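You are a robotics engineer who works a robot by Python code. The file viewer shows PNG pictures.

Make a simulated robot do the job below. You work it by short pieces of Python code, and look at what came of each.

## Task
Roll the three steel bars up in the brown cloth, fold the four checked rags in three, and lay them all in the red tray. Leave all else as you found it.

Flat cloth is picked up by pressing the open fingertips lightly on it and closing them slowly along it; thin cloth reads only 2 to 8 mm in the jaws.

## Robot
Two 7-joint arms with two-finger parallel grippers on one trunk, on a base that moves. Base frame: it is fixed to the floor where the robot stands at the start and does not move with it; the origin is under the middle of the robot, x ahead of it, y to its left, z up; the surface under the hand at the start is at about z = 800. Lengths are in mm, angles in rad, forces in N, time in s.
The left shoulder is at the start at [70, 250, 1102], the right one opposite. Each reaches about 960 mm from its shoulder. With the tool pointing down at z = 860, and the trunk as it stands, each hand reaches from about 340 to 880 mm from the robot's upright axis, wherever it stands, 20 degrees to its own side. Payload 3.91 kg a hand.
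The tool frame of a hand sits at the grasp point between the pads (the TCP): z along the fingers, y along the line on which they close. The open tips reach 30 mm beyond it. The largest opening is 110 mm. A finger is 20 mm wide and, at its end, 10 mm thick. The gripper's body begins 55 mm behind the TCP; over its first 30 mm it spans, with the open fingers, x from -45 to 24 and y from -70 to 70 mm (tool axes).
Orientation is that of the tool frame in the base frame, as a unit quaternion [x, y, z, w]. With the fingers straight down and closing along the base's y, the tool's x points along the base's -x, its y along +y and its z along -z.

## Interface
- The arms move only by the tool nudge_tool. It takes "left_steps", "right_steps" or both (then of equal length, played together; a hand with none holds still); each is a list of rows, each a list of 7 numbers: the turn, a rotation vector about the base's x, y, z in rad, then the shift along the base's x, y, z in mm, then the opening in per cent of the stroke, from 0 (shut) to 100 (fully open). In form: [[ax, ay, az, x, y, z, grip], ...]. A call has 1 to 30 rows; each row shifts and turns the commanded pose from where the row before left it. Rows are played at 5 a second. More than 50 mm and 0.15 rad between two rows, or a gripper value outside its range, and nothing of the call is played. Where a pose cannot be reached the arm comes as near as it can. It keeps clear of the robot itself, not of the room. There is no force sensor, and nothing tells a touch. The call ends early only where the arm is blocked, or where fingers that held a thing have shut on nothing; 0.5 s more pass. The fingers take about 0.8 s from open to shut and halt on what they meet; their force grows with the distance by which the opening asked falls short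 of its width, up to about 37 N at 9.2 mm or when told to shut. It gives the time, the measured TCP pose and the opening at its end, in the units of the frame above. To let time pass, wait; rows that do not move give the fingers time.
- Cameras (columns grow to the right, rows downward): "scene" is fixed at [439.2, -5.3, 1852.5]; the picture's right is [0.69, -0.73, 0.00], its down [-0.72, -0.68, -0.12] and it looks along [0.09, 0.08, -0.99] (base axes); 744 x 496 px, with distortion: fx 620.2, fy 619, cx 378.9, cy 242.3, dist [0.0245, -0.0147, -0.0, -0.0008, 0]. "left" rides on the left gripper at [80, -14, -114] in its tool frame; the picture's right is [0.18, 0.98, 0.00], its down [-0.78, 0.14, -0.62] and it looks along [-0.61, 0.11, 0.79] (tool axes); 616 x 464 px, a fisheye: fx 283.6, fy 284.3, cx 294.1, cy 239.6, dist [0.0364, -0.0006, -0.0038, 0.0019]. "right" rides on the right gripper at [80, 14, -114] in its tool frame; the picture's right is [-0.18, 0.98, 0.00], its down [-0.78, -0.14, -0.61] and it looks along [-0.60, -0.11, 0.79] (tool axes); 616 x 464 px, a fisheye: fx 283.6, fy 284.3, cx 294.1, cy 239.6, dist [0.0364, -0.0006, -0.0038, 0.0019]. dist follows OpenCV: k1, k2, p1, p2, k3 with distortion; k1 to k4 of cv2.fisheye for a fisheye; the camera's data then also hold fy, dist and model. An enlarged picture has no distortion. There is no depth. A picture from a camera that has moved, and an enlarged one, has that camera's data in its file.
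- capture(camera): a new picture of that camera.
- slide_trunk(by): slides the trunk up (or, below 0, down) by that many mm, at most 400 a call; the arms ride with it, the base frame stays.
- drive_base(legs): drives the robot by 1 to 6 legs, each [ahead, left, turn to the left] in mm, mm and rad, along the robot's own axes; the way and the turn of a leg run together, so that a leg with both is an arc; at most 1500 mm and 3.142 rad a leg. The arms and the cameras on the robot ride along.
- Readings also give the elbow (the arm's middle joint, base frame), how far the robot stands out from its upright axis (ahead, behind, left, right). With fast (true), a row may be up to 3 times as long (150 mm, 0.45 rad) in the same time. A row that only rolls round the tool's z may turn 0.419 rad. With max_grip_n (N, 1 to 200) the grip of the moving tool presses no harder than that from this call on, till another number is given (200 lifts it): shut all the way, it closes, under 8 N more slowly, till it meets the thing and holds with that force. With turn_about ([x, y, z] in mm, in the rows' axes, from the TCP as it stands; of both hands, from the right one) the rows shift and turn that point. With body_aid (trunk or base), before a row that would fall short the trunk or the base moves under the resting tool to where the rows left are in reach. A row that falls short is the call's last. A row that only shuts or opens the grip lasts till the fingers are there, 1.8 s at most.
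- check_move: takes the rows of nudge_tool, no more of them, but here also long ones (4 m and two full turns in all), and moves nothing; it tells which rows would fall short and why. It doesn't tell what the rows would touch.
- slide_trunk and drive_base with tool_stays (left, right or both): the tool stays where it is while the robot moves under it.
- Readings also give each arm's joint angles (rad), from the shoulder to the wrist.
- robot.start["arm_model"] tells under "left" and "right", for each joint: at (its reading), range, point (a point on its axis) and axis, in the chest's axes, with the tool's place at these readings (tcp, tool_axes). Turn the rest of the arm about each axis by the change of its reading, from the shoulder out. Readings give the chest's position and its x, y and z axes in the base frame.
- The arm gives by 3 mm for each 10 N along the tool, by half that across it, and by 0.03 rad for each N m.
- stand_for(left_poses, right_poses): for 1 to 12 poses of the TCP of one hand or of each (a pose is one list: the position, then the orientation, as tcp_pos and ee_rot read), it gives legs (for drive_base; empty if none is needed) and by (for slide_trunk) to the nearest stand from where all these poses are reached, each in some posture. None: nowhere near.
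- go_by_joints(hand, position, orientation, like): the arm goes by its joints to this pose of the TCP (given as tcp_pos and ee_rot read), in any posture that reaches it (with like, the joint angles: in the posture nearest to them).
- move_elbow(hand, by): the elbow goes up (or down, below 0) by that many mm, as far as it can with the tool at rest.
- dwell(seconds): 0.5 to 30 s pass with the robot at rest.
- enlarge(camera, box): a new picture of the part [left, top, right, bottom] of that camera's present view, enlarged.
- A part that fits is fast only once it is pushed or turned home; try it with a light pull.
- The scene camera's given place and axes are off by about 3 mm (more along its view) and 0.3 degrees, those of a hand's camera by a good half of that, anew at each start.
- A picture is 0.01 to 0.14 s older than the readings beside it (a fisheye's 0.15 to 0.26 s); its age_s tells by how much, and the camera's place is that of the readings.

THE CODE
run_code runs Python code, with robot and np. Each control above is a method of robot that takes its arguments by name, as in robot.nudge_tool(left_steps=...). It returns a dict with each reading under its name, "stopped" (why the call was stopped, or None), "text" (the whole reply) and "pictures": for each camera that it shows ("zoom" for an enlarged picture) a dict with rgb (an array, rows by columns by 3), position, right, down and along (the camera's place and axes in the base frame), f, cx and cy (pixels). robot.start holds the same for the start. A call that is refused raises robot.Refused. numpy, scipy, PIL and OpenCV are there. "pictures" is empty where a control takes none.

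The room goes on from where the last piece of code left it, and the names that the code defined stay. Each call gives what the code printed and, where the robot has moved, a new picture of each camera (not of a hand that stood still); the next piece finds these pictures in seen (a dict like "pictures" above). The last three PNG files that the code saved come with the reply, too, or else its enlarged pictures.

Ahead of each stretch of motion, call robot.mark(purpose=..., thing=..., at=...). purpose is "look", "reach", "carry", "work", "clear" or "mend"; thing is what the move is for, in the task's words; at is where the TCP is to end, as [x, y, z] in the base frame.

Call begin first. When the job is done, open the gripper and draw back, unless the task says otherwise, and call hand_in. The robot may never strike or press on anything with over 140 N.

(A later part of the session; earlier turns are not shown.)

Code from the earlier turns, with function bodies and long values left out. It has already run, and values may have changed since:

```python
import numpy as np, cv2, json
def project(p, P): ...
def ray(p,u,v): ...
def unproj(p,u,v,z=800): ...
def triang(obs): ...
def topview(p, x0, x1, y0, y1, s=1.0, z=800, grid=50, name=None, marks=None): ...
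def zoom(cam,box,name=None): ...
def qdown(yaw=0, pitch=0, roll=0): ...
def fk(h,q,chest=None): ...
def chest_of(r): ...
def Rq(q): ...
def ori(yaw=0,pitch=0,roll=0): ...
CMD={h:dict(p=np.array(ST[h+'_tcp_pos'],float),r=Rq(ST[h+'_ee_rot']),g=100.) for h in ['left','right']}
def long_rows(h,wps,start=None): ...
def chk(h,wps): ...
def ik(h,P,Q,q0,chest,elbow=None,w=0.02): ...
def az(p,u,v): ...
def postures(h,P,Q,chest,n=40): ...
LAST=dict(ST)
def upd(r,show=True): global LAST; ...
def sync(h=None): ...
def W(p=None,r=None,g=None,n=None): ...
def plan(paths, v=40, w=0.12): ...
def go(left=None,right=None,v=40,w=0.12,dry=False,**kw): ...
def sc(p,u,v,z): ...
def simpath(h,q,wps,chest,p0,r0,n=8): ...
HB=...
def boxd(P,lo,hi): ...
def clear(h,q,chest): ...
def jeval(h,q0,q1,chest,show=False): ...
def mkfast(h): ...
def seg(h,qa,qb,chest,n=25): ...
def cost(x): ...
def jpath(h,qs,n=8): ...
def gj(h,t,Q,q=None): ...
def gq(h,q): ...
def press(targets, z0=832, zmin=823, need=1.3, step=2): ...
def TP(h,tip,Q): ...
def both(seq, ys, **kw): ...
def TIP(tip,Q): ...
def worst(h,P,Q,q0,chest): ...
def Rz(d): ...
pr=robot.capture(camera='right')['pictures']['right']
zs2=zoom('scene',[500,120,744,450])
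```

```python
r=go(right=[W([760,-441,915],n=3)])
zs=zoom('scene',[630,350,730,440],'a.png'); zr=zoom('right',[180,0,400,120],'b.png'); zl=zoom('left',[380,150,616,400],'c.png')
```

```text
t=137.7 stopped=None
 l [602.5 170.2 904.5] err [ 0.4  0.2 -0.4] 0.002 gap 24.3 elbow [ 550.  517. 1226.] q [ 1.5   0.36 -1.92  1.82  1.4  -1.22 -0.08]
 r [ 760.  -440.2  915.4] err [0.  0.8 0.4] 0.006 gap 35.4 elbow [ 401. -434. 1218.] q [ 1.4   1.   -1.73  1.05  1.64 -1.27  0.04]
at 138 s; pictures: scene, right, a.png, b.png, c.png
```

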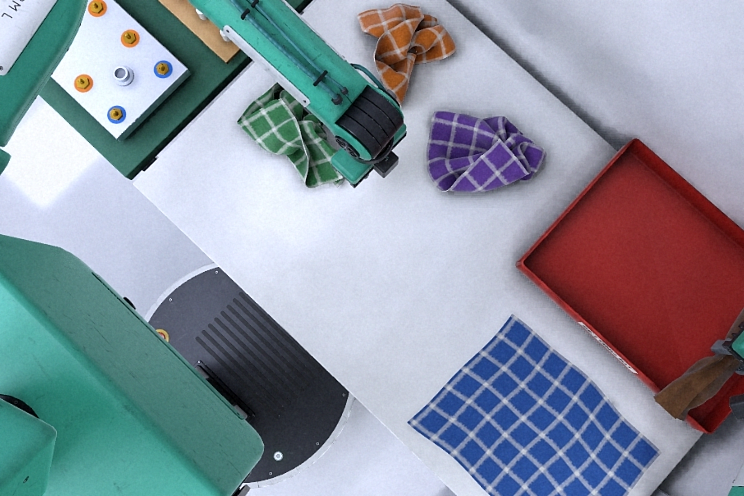

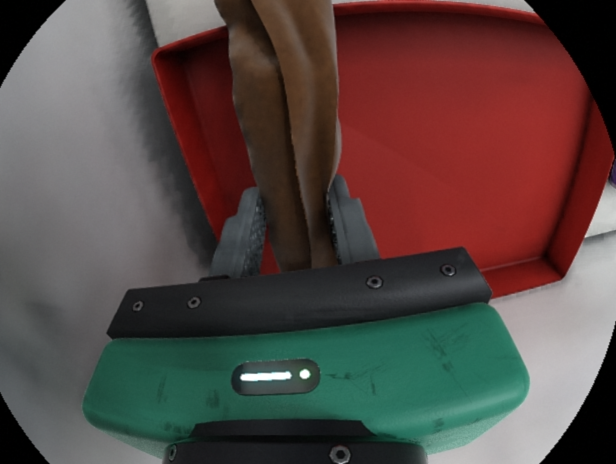

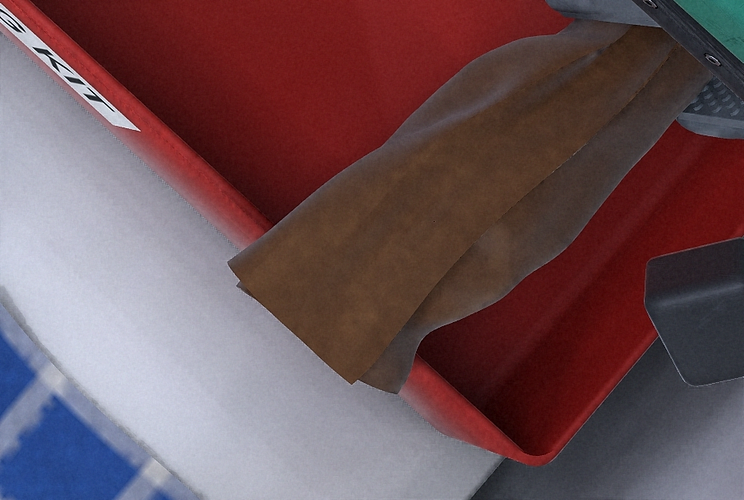

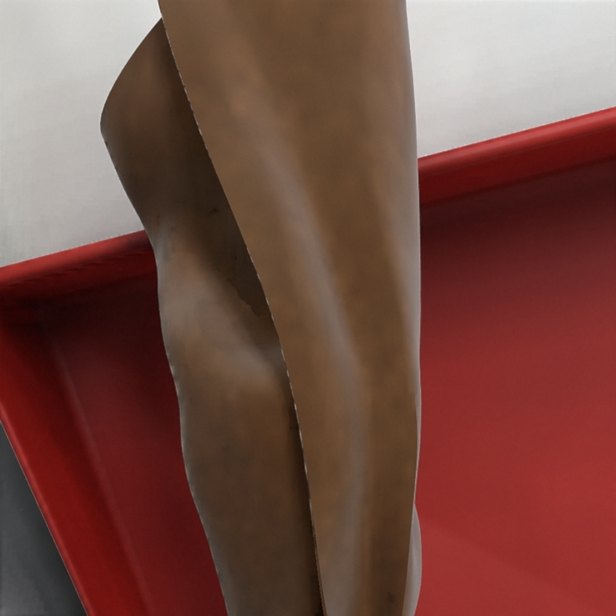

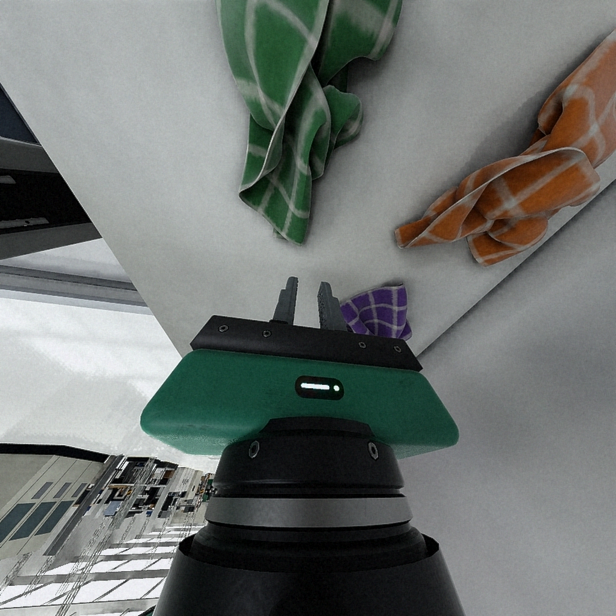

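```python
print([sc(zs,u,v,z).round() for u,v in [(228,263),(352,384),(398,393)] for z in (875,895)], sc(zs,430,400,842).round())
r=go(right=[W([803,-438,905],n=3),W([809,-438,862],n=3)])
zs=zoom('scene',[630,350,730,440],'a.png'); zr=zoom('right',[180,0,400,120],'b.png')
```

```text
[array([ 632., -396.,  875.]), array([ 628., -388.,  895.]), array([ 630., -442.,  875.]), array([ 626., -433.,  895.]), array([ 637., -453.,  875.]), array([ 633., -444.,  895.])] [ 649. -476.  842.]
t=143.6 stopped=None
 l [602.2 170.2 904.7] err [ 0.1  0.2 -0.2] 0.002 gap 24.3 elbow [ 550.  517. 1226.] q [ 1.5   0.36 -1.92  1.82  1.4  -1.22 -0.08]
 r [ 809.2 -437.4  861.5] err [ 0.2  0.6 -0.5] 0.004 gap 35.1 elbow [ 459. -374. 1176.] q [ 1.29  0.78 -1.66  0.66  1.68 -1.24 -0.12]
at 144 s; pictures: scene, right, a.png, b.png
```

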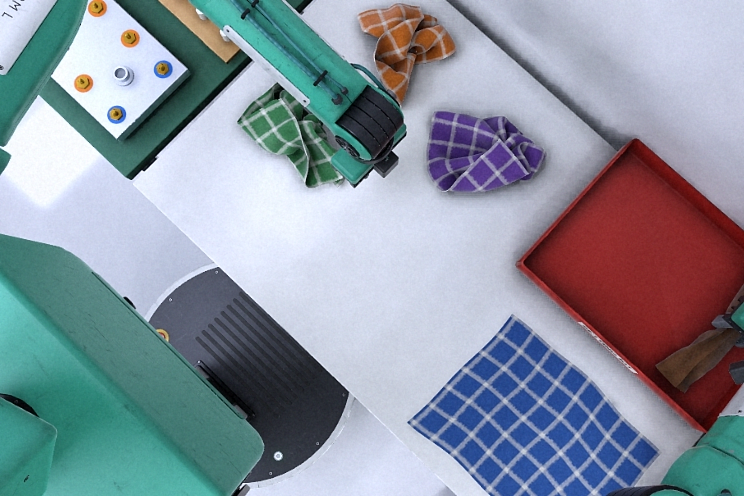

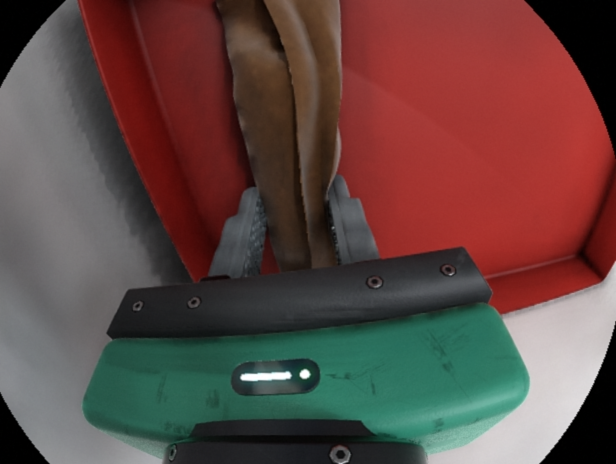

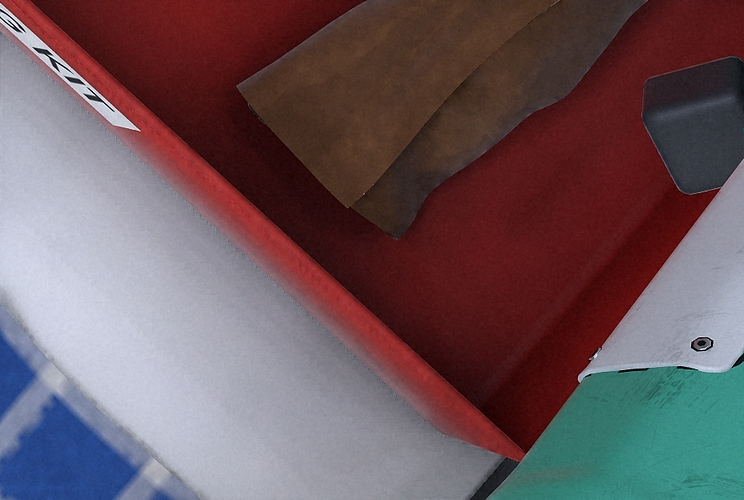

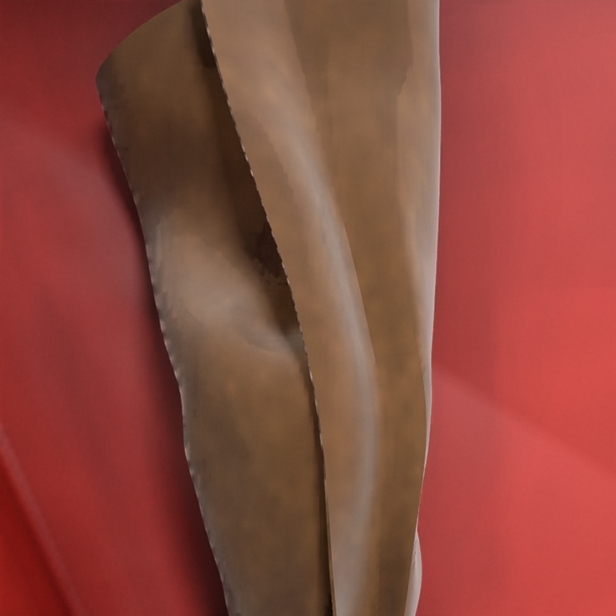

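```python
r=go(right=[W([806,-441,842],n=2),W([806,-441,834.5],n=2)])
r=go(right=[W(None,None,40,n=1),W(None,None,56,n=1),W([803,-440,875],n=2)])
robot.mark(purpose='mend',thing='red tray',at=[650,-355,846])
r=go(right=[W([700,-365,880],None,8),W([683,-355,862],None,4,n=2)])
zs=zoom('scene',[620,250,744,440],'a.png'); pr=robot.capture(camera='right')['pictures']['right']
topview(pr,600,950,-540,-200,2.6,z=812,grid=20,name='b.png');topview(pr,600,750,-540,-100,2.4,z=842,grid=20,name='c.png');
```

```text
t=148.6 stopped=None
 l [602.2 170.5 904.5] err [ 0.1  0.5 -0.4] 0.002 gap 24.3 elbow [ 550.  516. 1226.] q [ 1.5   0.36 -1.92  1.81  1.4  -1.22 -0.08]
 r [ 806.5 -441.2  837.7] err [ 0.5 -0.2  3.2] 0.004 gap 35.4 elbow [ 463. -365. 1161.] q [ 1.25  0.75 -1.65  0.6   1.68 -1.2  -0.15]
t=155.0 stopped=None
 l [602.1 170.5 904.8] err [ 0.   0.5 -0.1] 0.003 gap 24.3 elbow [ 550.  517. 1226.] q [ 1.5   0.36 -1.92  1.81  1.4  -1.22 -0.08]
 r [ 803.1 -439.4  874.8] err [ 0.1  0.6 -0.2] 0.007 gap 56.4 elbow [ 451. -386. 1186.] q [ 1.32  0.82 -1.68  0.74  1.67 -1.24 -0.08]
t=157.5 stopped=None
 l [602.3 170.4 904.6] err [ 0.2  0.4 -0.3] 0.002 gap 24.3 elbow [ 550.  517. 1226.] q [ 1.5   0.36 -1.92  1.81  1.4  -1.22 -0.08]
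 r [ 683.8 -354.6  861.3] err [ 0.8  0.4 -0.7] 0.006 gap 3.3 elbow [ 361. -458. 1210.] q [ 1.34  1.11 -1.78  1.46  1.5  -1.14  0.38]
at 158 s; pictures: scene, right, a.png, b.png, c.png
```

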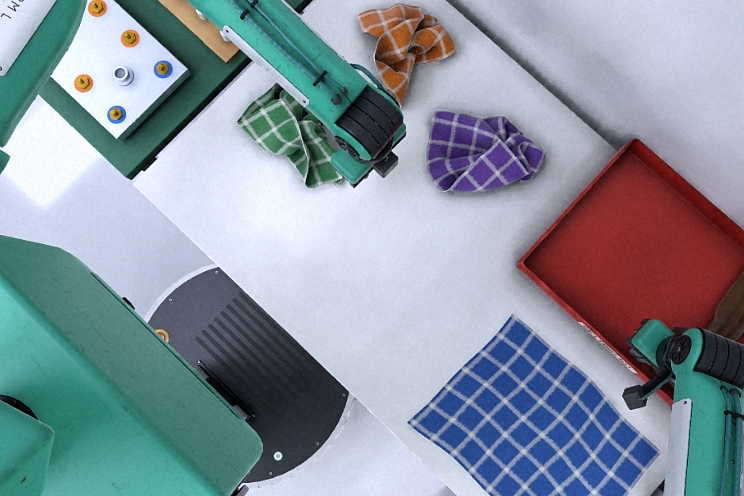

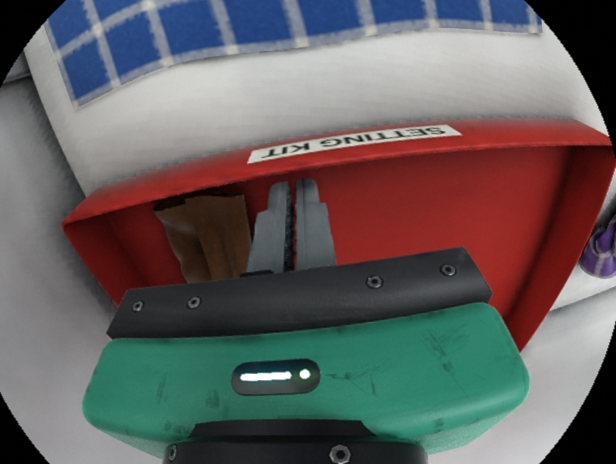

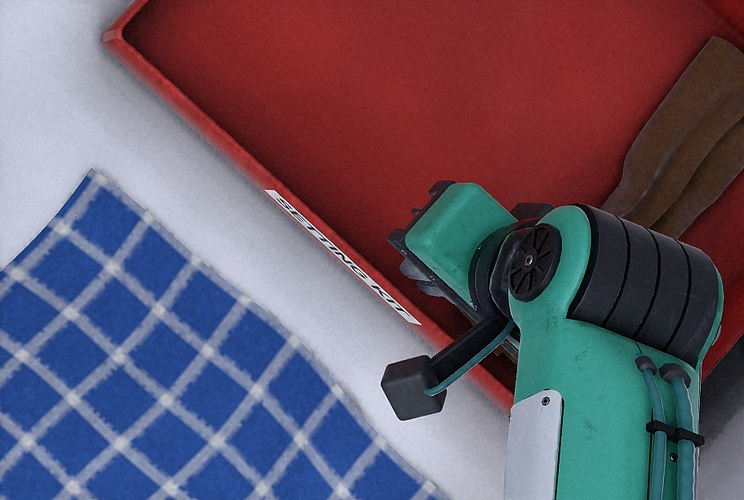

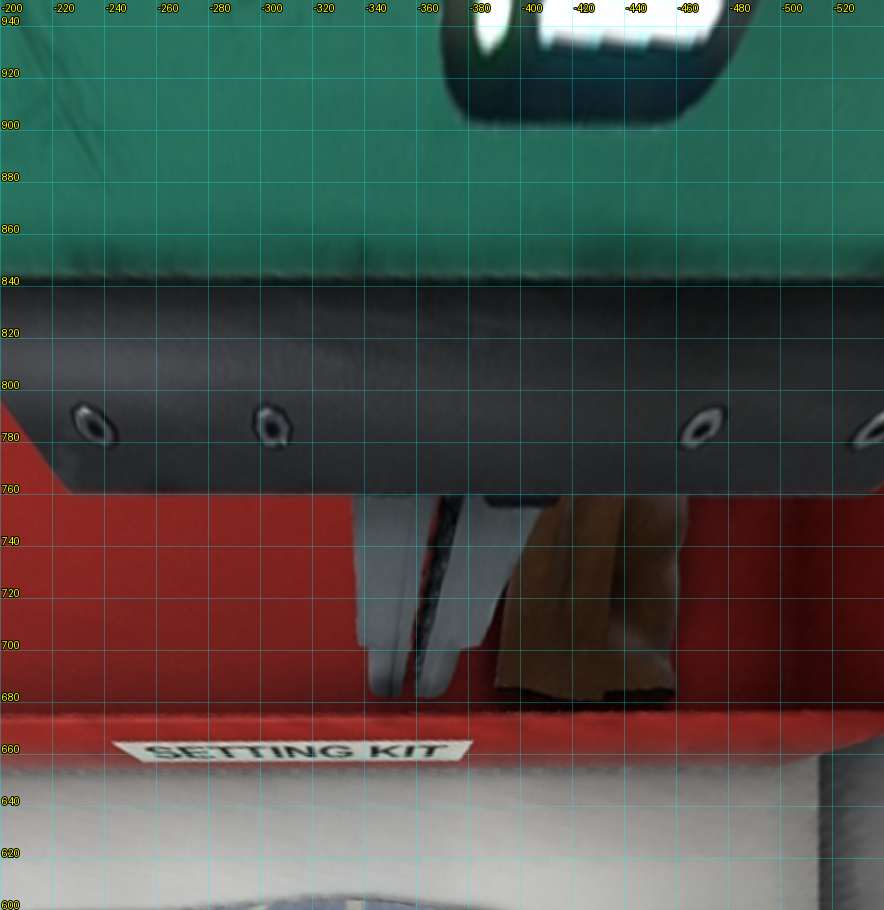

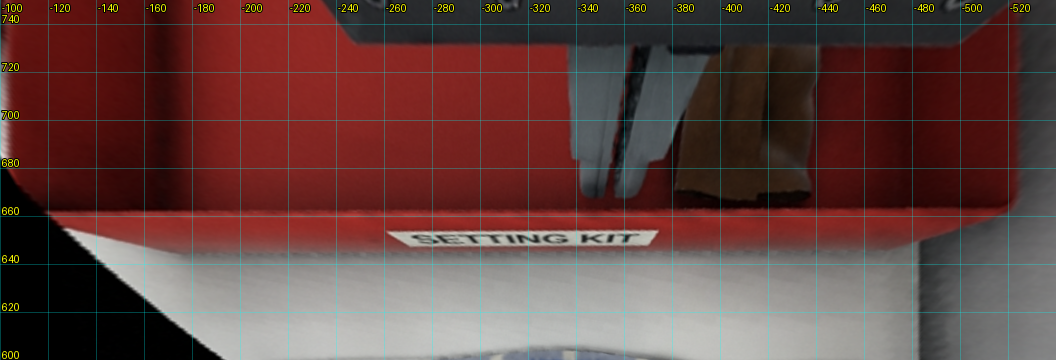

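```python
r=go(right=[W([675,-355,846],n=2),W([645,-355,846],n=5)])
robot.mark(purpose='reach',thing='blue rag',at=[385,-180,830])
r=go(right=[W([654,-354,852],n=1),W([652,-345,895],n=2),W([520,-250,900],None,28),W([395,-180,880],None,28)])
r=robot.drive_base(legs=[[-10,-82,-0.26]],tool_stays='right'); upd(r); print(r['robot x, y, heading'],r['chest position']); sync()
ps=robot.capture(camera='scene')['pictures']['scene']
topview(ps,300,960,-560,0,1.4,z=801,grid=50,name='a.png');
```

```text
t=159.3 stopped=None
 l [602.2 170.5 904.7] err [ 0.1  0.5 -0.2] 0.002 gap 24.3 elbow [ 550.  517. 1226.] q [ 1.5   0.36 -1.92  1.81  1.4  -1.22 -0.08]
 r [ 646.2 -354.5  846. ] err [1.2 0.5 0. ] 0.006 gap 3.3 elbow [ 335. -471. 1209.] q [ 1.3   1.18 -1.79  1.57  1.45 -1.1   0.43]
t=162.3 stopped=None
 l [602.5 170.3 904.6] err [ 0.4  0.3 -0.3] 0.002 gap 24.3 elbow [ 550.  516. 1226.] q [ 1.5   0.36 -1.92  1.81  1.4  -1.22 -0.08]
 r [ 394.9 -179.8  880.1] err [-0.1  0.2  0.1] 0.004 gap 27.9 elbow [ 264. -495. 1214.] q [ 1.17  1.36 -1.9   2.46  0.92 -1.21  1.24]
t=165.8 stopped=stopped in leg 1: the robot was blocked (the scanner: something stands in an arm's way); the commanded pose is now the measured one
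 l [594.6  66.4 904.7] err [  -7.5 -103.6   -0.2] 0.126 gap 24.3 elbow [ 587.  416. 1226.] q [ 1.5   0.36 -1.92  1.81  1.4  -1.22 -0.08]
 r [ 395.5 -178.9  880.3] err [0.5 1.1 0.3] 0.006 gap 27.9 elbow [ 288. -515. 1180.] q [ 1.23  1.05 -1.88  2.39  0.98 -1.31  1.32]
[91.8, 101.7, -0.125] [98.4, 100.3, 1258.7]
at 166 s; pictures: scene, right, left, a.png
```

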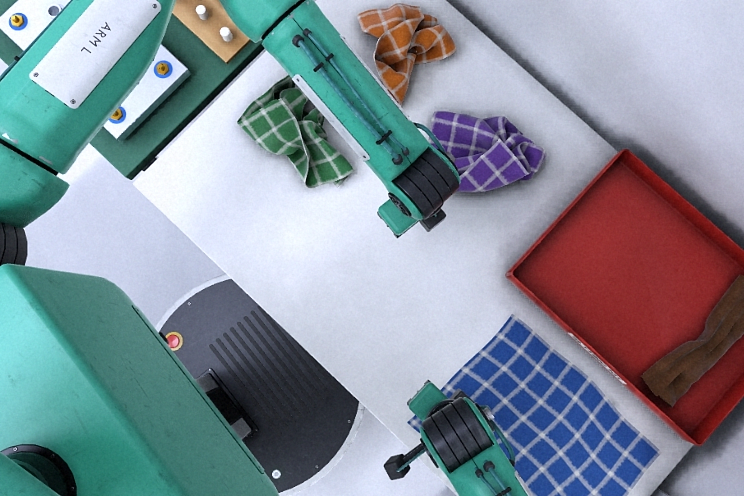

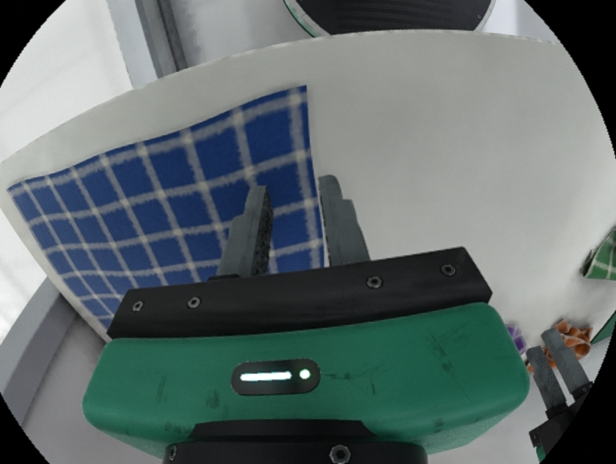

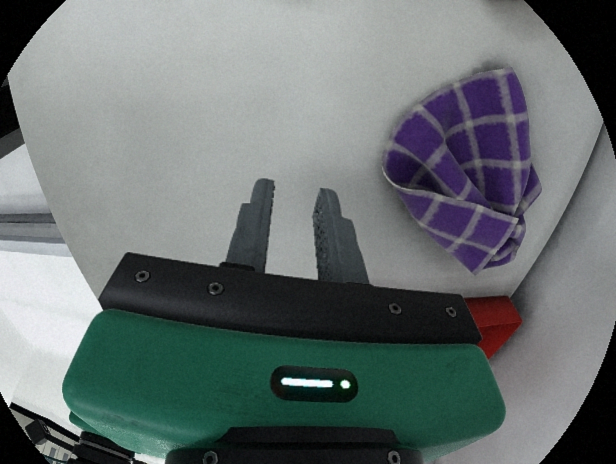

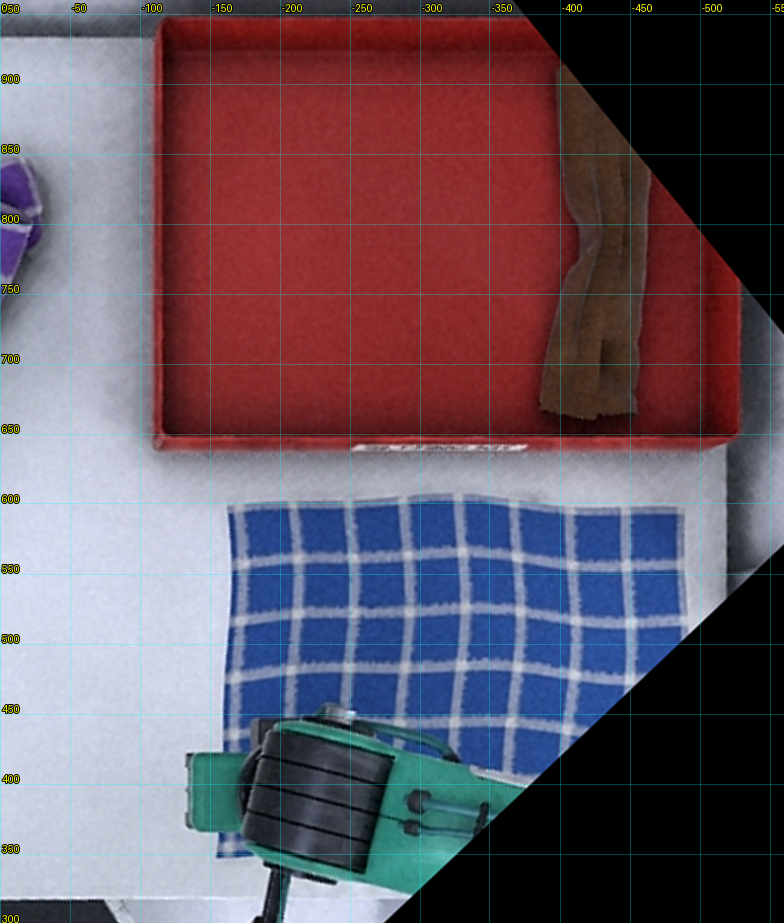

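```python
a=zoom('right',[0,100,60,330],'a.png'); b=zoom('left',[20,330,200,464],'b.png'); c=zoom('right',[0,0,250,160],'c.png')
for p in (a,b,c): print(p['position'],p['along'],p['f'],p['cx'],p['cy'])
```

```text
[ 315.5 -164.3  993.8] [ 0.6049 -0.1151 -0.788 ] 455.3 953.0 385.1
[ 589.7  148.2 1017.7] [ 0.0304 -0.617  -0.7864] 341.3 731.7 -116.1
[ 315.5 -164.3  993.8] [ 0.6049 -0.1151 -0.788 ] 310.4 665.6 665.6
at 166 s; pictures: a.png, b.png, c.png
```

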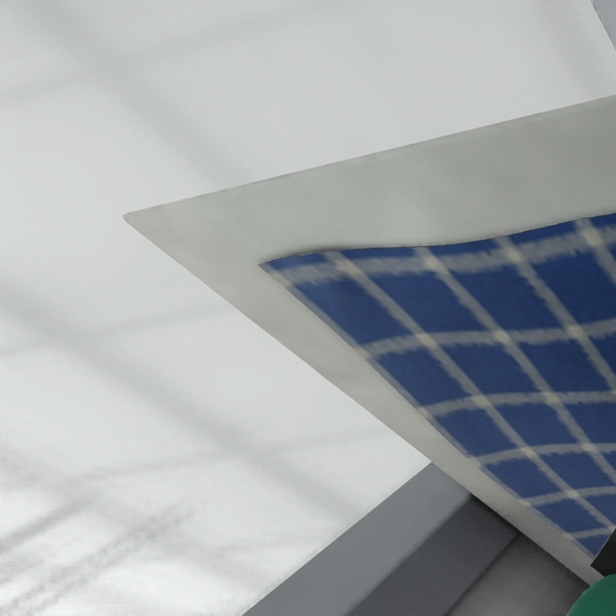

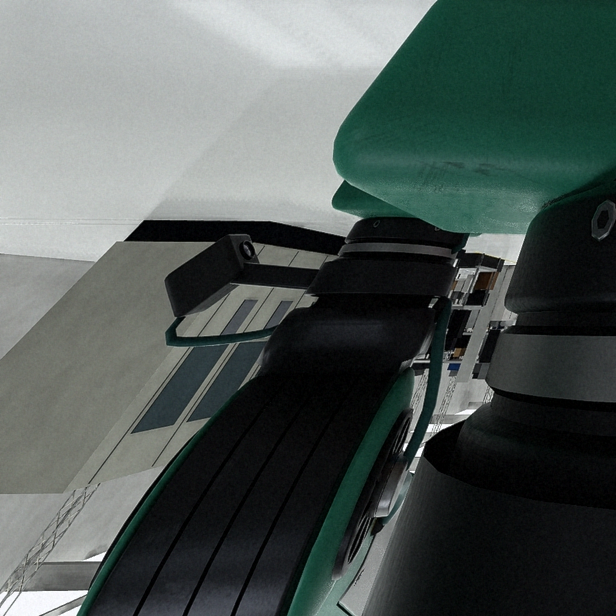

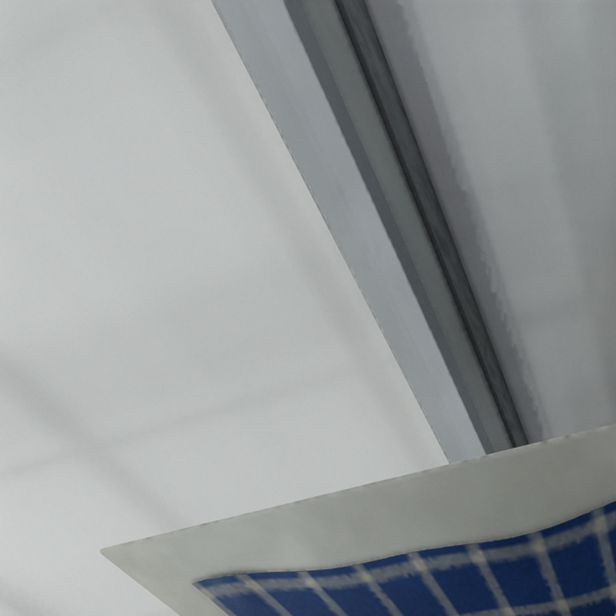

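```python
def elbow_bound(h,P,Q):
    # most outward place of the elbow for this tool pose
    sh=fk(h,LAST[h+'_joint angles'],chest_of(LAST))[2][1]; wr=np.asarray(P)-Q.apply([0,0,190]); d=np.linalg.norm(wr-sh); u=(wr-sh)/d
    a=(400**2-371**2+d*d)/(2*d); rad=np.sqrt(max(400**2-a*a,0)); return (sh+a*u)[1]-rad*np.sqrt(1-u[1]**2)
print(elbow_bound('right',CMD['right']['p'],CMD['right']['r']), LAST['right_elbow'])
for P in ([400,-180,830],[420,-130,830],[500,-60,830],[500,-60,1150],[665,-335,850],[790,-335,850]): print(P,round(elbow_bound('right',P,ori())),round(elbow_bound('right',P,ori(90,25))))
print(chk('left',[([570,-100,890],ori(-150)),([560,-178,860],ori(-180)),([560,-178,828],ori(-180))])['text'])
for x in (665,790):
  for o in (ori(-90),ori(-90,20),ori(-90,20,-20),ori(-90,30,-25)):
    print(x,chk('left',[([600,-50,900],o),(TIP([x,-165,820],o),o)])['text'][:130])
pr=robot.capture(camera='right')['pictures']['right']
topview(pr,310,610,-300,-100,3,z=801,grid=20,name='a.png');
```

```text
-517.398358331546 [288.1, -514.9, 1180.0]
[400, -180, 830] -510 -520
[420, -130, 830] -477 -487
[500, -60, 830] -409 -421
[500, -60, 1150] -423 -431
[665, -335, 850] -481 -512
[790, -335, 850] -389 -451
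every row is in reach
665 every row is in reach
665 every row is in reach
665 every row is in reach
665 every row is in reach
790 left hand would fall short: row 2 (row 2: joint 2 at its end (1 is at the shoulder); short by 44.0 mm and 0.0 rad; no clear postur
790 every row is in reach
790 every row is in reach
790 every row is in reach
at 166 s; pictures: scene, a.png
```

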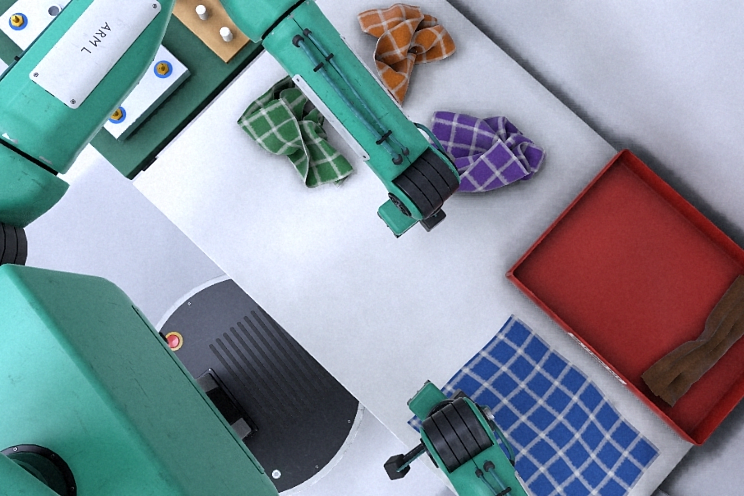

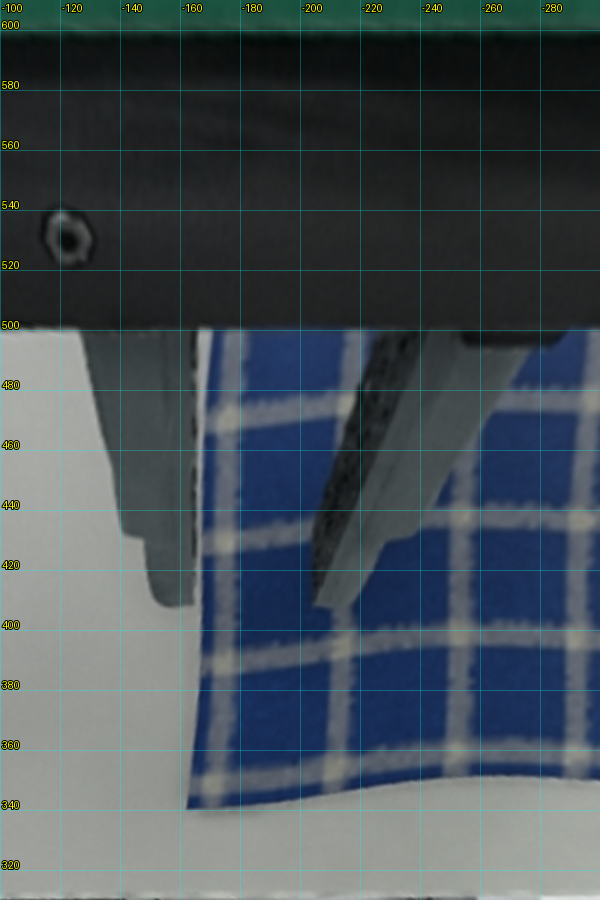

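```python
_plan=plan
def plan(paths,v=40,w=0.12):
    out=_plan(paths,v,w)
    for h,(rows,pp,qq,gg) in out.items():
        for P,Q in zip(pp[1:],qq[1:]):
            hb=P+Q.apply(np.vstack([HB,[[x,y,-190] for x in(-62,62) for y in(-62,62)]]))
            if hb[:,0].max()>940 or hb[:,1].min()<-526: raise RuntimeError('wall: %s at %s'%(h,P.round()))
            if hb[:8,2].min()<812: raise RuntimeError('table: %s at %s'%(h,P.round()))
            if h=='right' and elbow_bound(h,P,Q)<ELB: raise RuntimeError('elbow %d at %s'%(elbow_bound(h,P,Q),P.round()))
    return out
ELB=-518
r=go(left=[W([580,-60,900],ori(-140),26),W([558,-175,868],ori(-178)),W([556,-185,848],ori(-180),n=2)],
     right=[W([394,-179,872],ori(0),26),W([392,-180,858]),W([390,-182,848],n=2)],w=0.145)
pl=robot.capture(camera='left')['pictures']['left']
topview(pl,470,630,-280,-100,4,z=801,grid=20,name='a.png');
```

```text
t=168.9 stopped=None
 l [ 555.8 -185.1  848.3] err [-0.2 -0.1  0.3] 0.003 gap 24.3 elbow [ 543.  165. 1169.] q [ 1.35 -0.29 -1.92  1.14  1.49 -1.22 -1.54]
 r [ 389.4 -181.8  848.2] err [-0.6  0.2  0.2] 0.006 gap 24.9 elbow [ 285. -513. 1166.] q [ 1.16  1.04 -1.91  2.35  0.9  -1.26  1.32]
at 169 s; pictures: scene, right, left, a.png
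```

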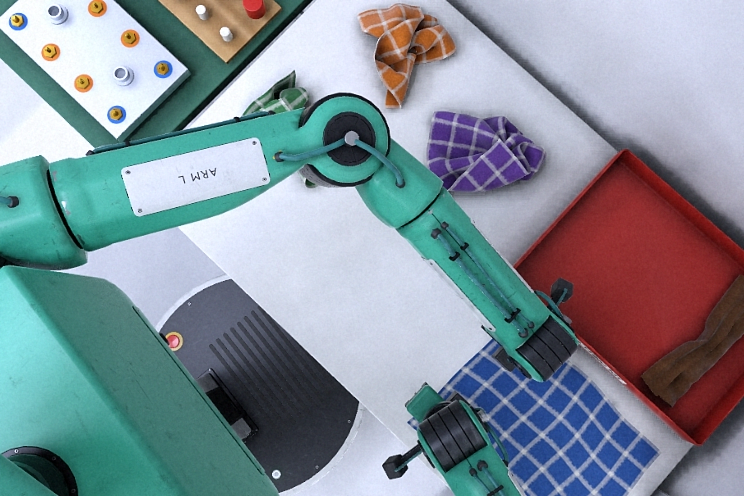

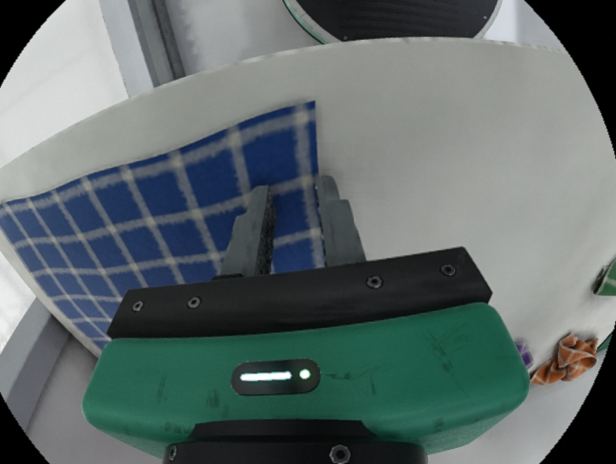

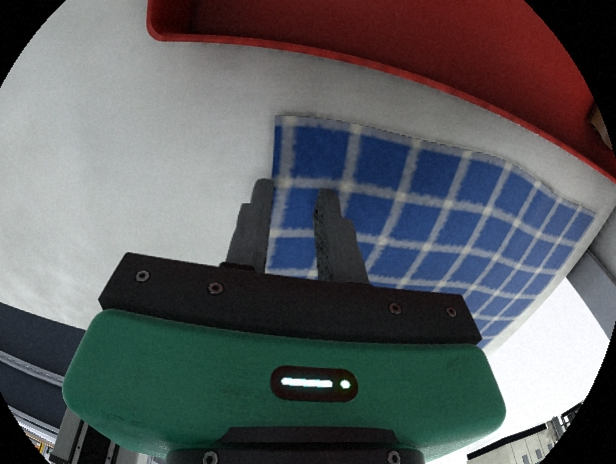

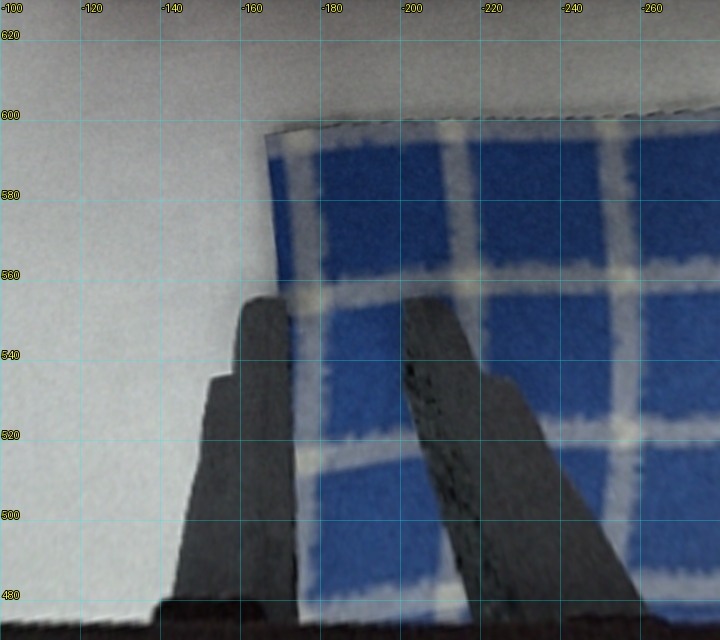

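```python
def pinch(targets,z0=828,shift=None,n=5,depth=2.3):
    lag=press(targets,z0=z0,need=1.3,step=1.5); print('lag',lag)
    mv={}
    for h,t in targets.items():
        s=(shift or {}).get(h,(0,0)); mv[h]=[W([t[0]+s[0],t[1]+s[1],LAST[h+'_tcp_pos'][2]-depth],None,4,n=n),W(None,None,0,n=1)]
    return go(**mv)
pinch({'left':(556,-185),'right':(390,-182)},z0=828,shift={'left':(0,0.6),'right':(0,0.6)})
robot.mark(purpose='work',thing='blue rag',at=[420,-40,840])
r=go(left=[W([558,-170,865],n=3)],right=[W([392,-167,866],n=3)])
zoom('left',[150,60,450,270],'a.png'); zoom('right',[150,60,450,270],'b.png');
```

```text
t=169.9 stopped=None
 l [ 555.4 -184.8  829.7] err [-0.6  0.2  1.7] 0.003 gap 24.3 elbow [ 538.  162. 1156.] q [ 1.31 -0.3  -1.94  1.1   1.47 -1.2  -1.56]
 r [ 389.5 -181.5  832.1] err [-0.5  0.5  4.1] 0.008 gap 24.6 elbow [ 286. -510. 1158.] q [ 1.13  1.03 -1.91  2.31  0.87 -1.23  1.32]
lag {'left': 1.7000000000000455, 'right': 4.100000000000023}
t=181.7 stopped=None
 l [ 555.6 -184.8  829.7] err [-0.4 -0.4  2.3] 0.003 gap 0.0 elbow [ 538.  162. 1156.] q [ 1.31 -0.29 -1.94  1.1   1.47 -1.2  -1.56]
 r [ 390.  -181.3  832.2] err [0.  0.1 2.4] 0.009 gap 1.8 elbow [ 285. -511. 1158.] q [ 1.13  1.03 -1.91  2.31  0.87 -1.23  1.32]
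t=183.5 stopped=None
 l [ 557.7 -170.   864.6] err [-0.3  0.  -0.4] 0.002 gap 0.0 elbow [ 554.  182. 1182.] q [ 1.39 -0.24 -1.92  1.22  1.5  -1.23 -1.51]
 r [ 391.5 -166.2  864.9] err [-0.5  0.8 -1.1] 0.006 gap 1.8 elbow [ 299. -507. 1167.] q [ 1.18  1.01 -1.89  2.38  0.94 -1.3   1.36]
at 183 s; pictures: scene, right, left, a.png, b.png
```

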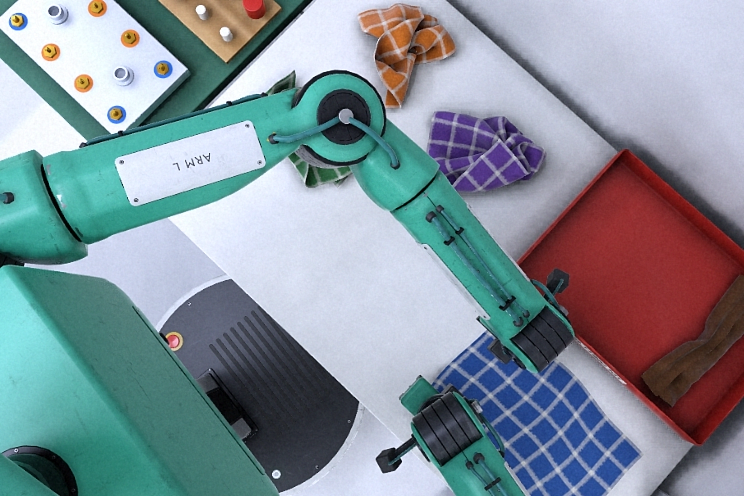

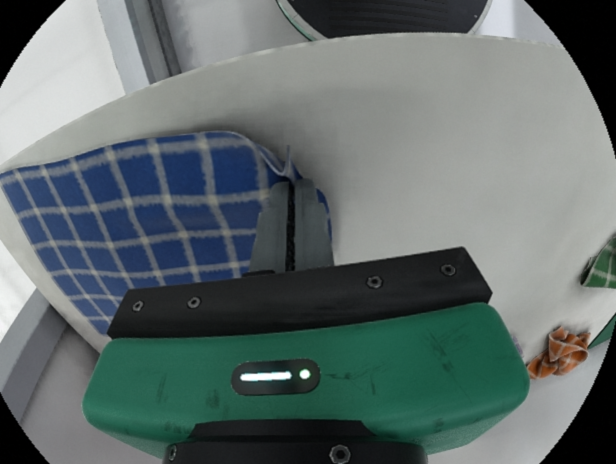

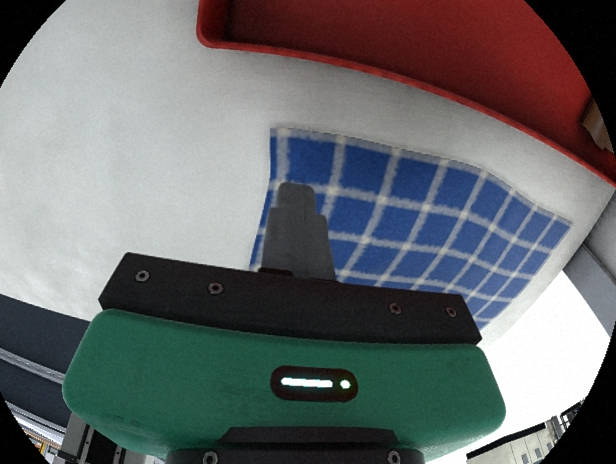

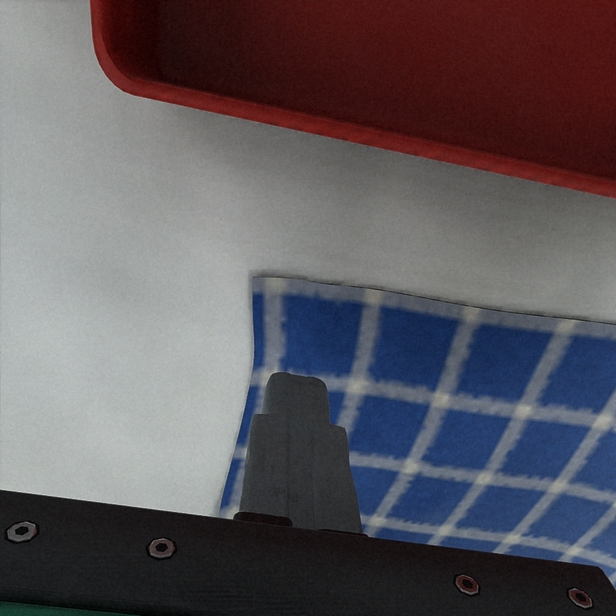

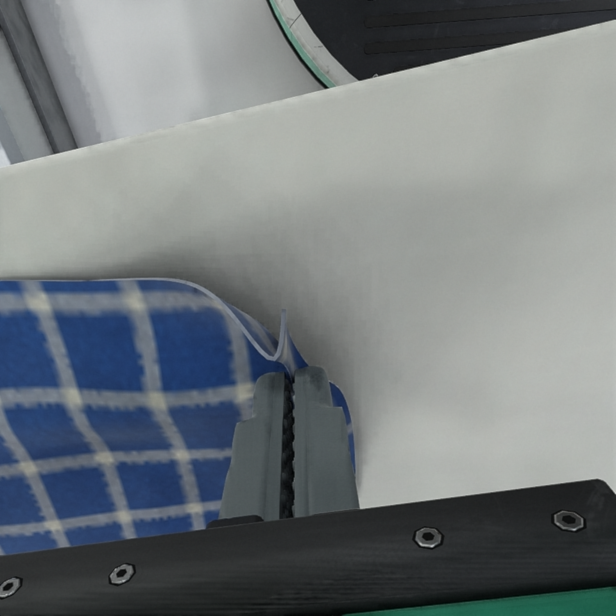

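```python
pl=robot.capture(camera='left')['pictures']['left']
topview(pl,470,630,-260,-80,4,z=802,grid=20,name='a.png');
```

```text
at 183 s; pictures: a.png
```

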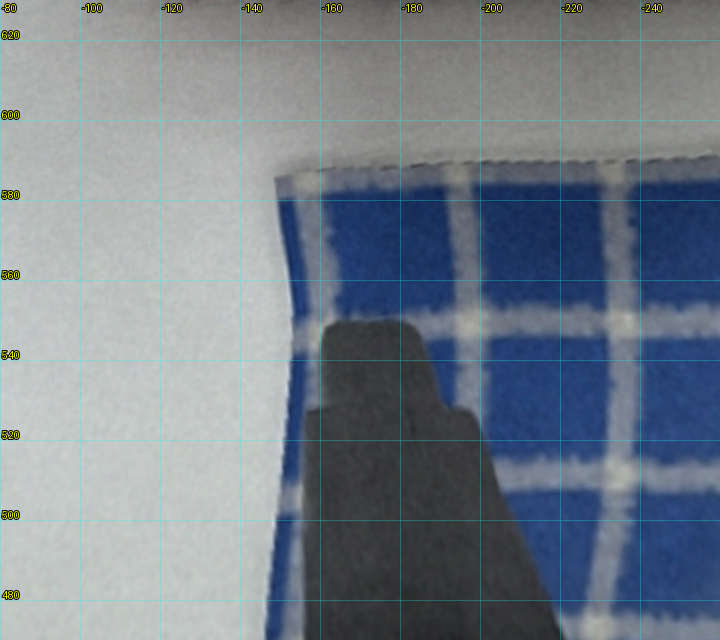

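```python
robot.mark(purpose='mend',thing='blue rag',at=[555,-188,829])
go(left=[W([555,-175,845],None,31,n=3)])
r=pinch({'left':(555,-175)},z0=827,shift={'left':(0,-13)},n=6,depth=2.8)
```

```text
t=184.5 stopped=None
 l [ 554.7 -175.3  844.8] err [-0.3 -0.3 -0.2] 0.004 gap 30.9 elbow [ 547.  173. 1168.] q [ 1.35 -0.26 -1.93  1.17  1.48 -1.22 -1.53]
 r [ 391.4 -166.2  864.9] err [-0.6  0.8 -1.1] 0.006 gap 1.8 elbow [ 299. -507. 1167.] q [ 1.18  1.01 -1.89  2.38  0.94 -1.3   1.36]
t=185.4 stopped=None
 l [ 555.2 -175.4  829.5] err [ 0.2 -0.4  2.5] 0.004 gap 30.9 elbow [ 543.  171. 1158.] q [ 1.32 -0.27 -1.94  1.14  1.47 -1.2  -1.54]
 r [ 391.  -165.9  865.2] err [-1.   1.1 -0.8] 0.006 gap 1.8 elbow [ 299. -507. 1167.] q [ 1.18  1.01 -1.89  2.37  0.94 -1.3   1.36]
lag {'left': 2.5}
t=191.7 stopped=None
 l [ 555.1 -187.9  829.6] err [0.1 0.1 2.9] 0.005 gap 2.4 elbow [ 536.  159. 1155.] q [ 1.31 -0.3  -1.93  1.09  1.47 -1.21 -1.56]
 r [ 391.2 -166.   865. ] err [-0.8  1.  -1. ] 0.006 gap 1.8 elbow [ 298. -507. 1167.] q [ 1.18  1.01 -1.89  2.37  0.94 -1.3   1.36]
at 192 s; pictures: scene, left
```

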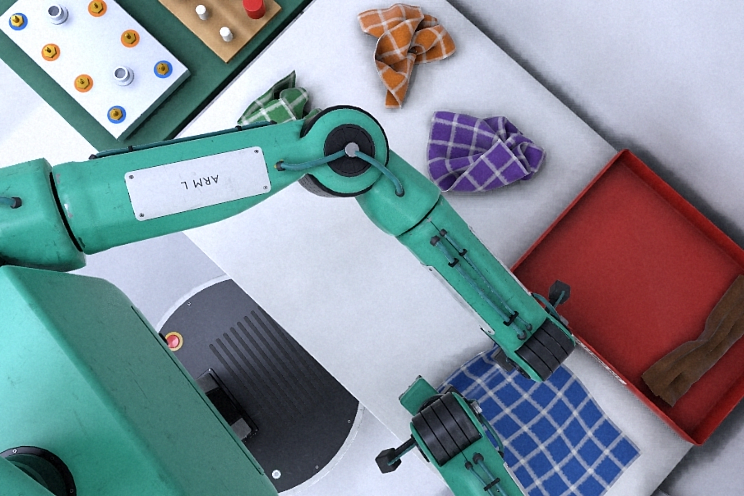

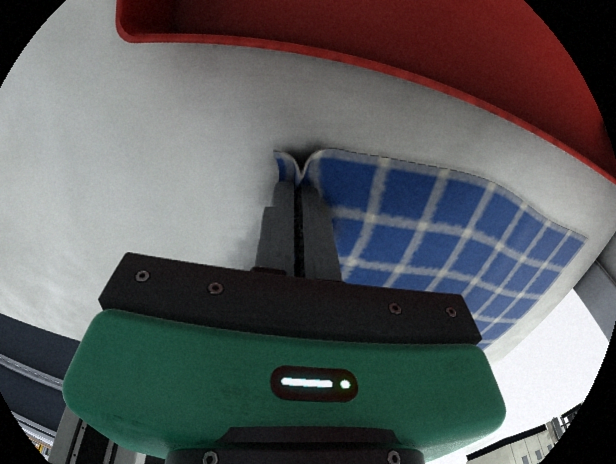

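```python
OFF={'left':np.array([0,0,-1.0]),'right':np.array([0,0,1.2])}
robot.mark(purpose='work',thing='blue rag',at=[405,160,870])
r=go(left=[W([562,-150,862],n=2),W([566,-40,870]),W([577,120,870]),W([577,150,870],n=2)],right=[W([392,-141,866],n=2),W([395,-31,871]),W([406,129,871]),W([406,159,871],n=2)],v=36)
ps=robot.capture(camera='scene')['pictures']['scene']
topview(ps,300,700,-220,260,2,z=802,grid=50,name='a.png');
pr=robot.capture(camera='right')['pictures']['right']; pl=robot.capture(camera='left')['pictures']['left']
topview(pr,300,700,-220,260,2,z=802,grid=50,name='b.png');topview(pl,300,700,-220,260,2,z=802,grid=50,name='c.png');
```

```text
t=195.4 stopped=None
 l [576.9 149.7 869.7] err [-0.1 -0.3 -0.3] 0.004 gap 2.4 elbow [ 571.  478. 1233.] q [ 1.52  0.52 -2.07  1.94  1.32 -1.1  -1.52]
 r [405.7 159.3 870.2] err [-0.3  0.3 -0.8] 0.006 gap 1.8 elbow [ 479. -203. 1067.] q [ 1.08  0.06 -1.75  1.97  1.03 -1.59  1.83]
at 195 s; pictures: scene, right, left, a.png, b.png, c.png
```

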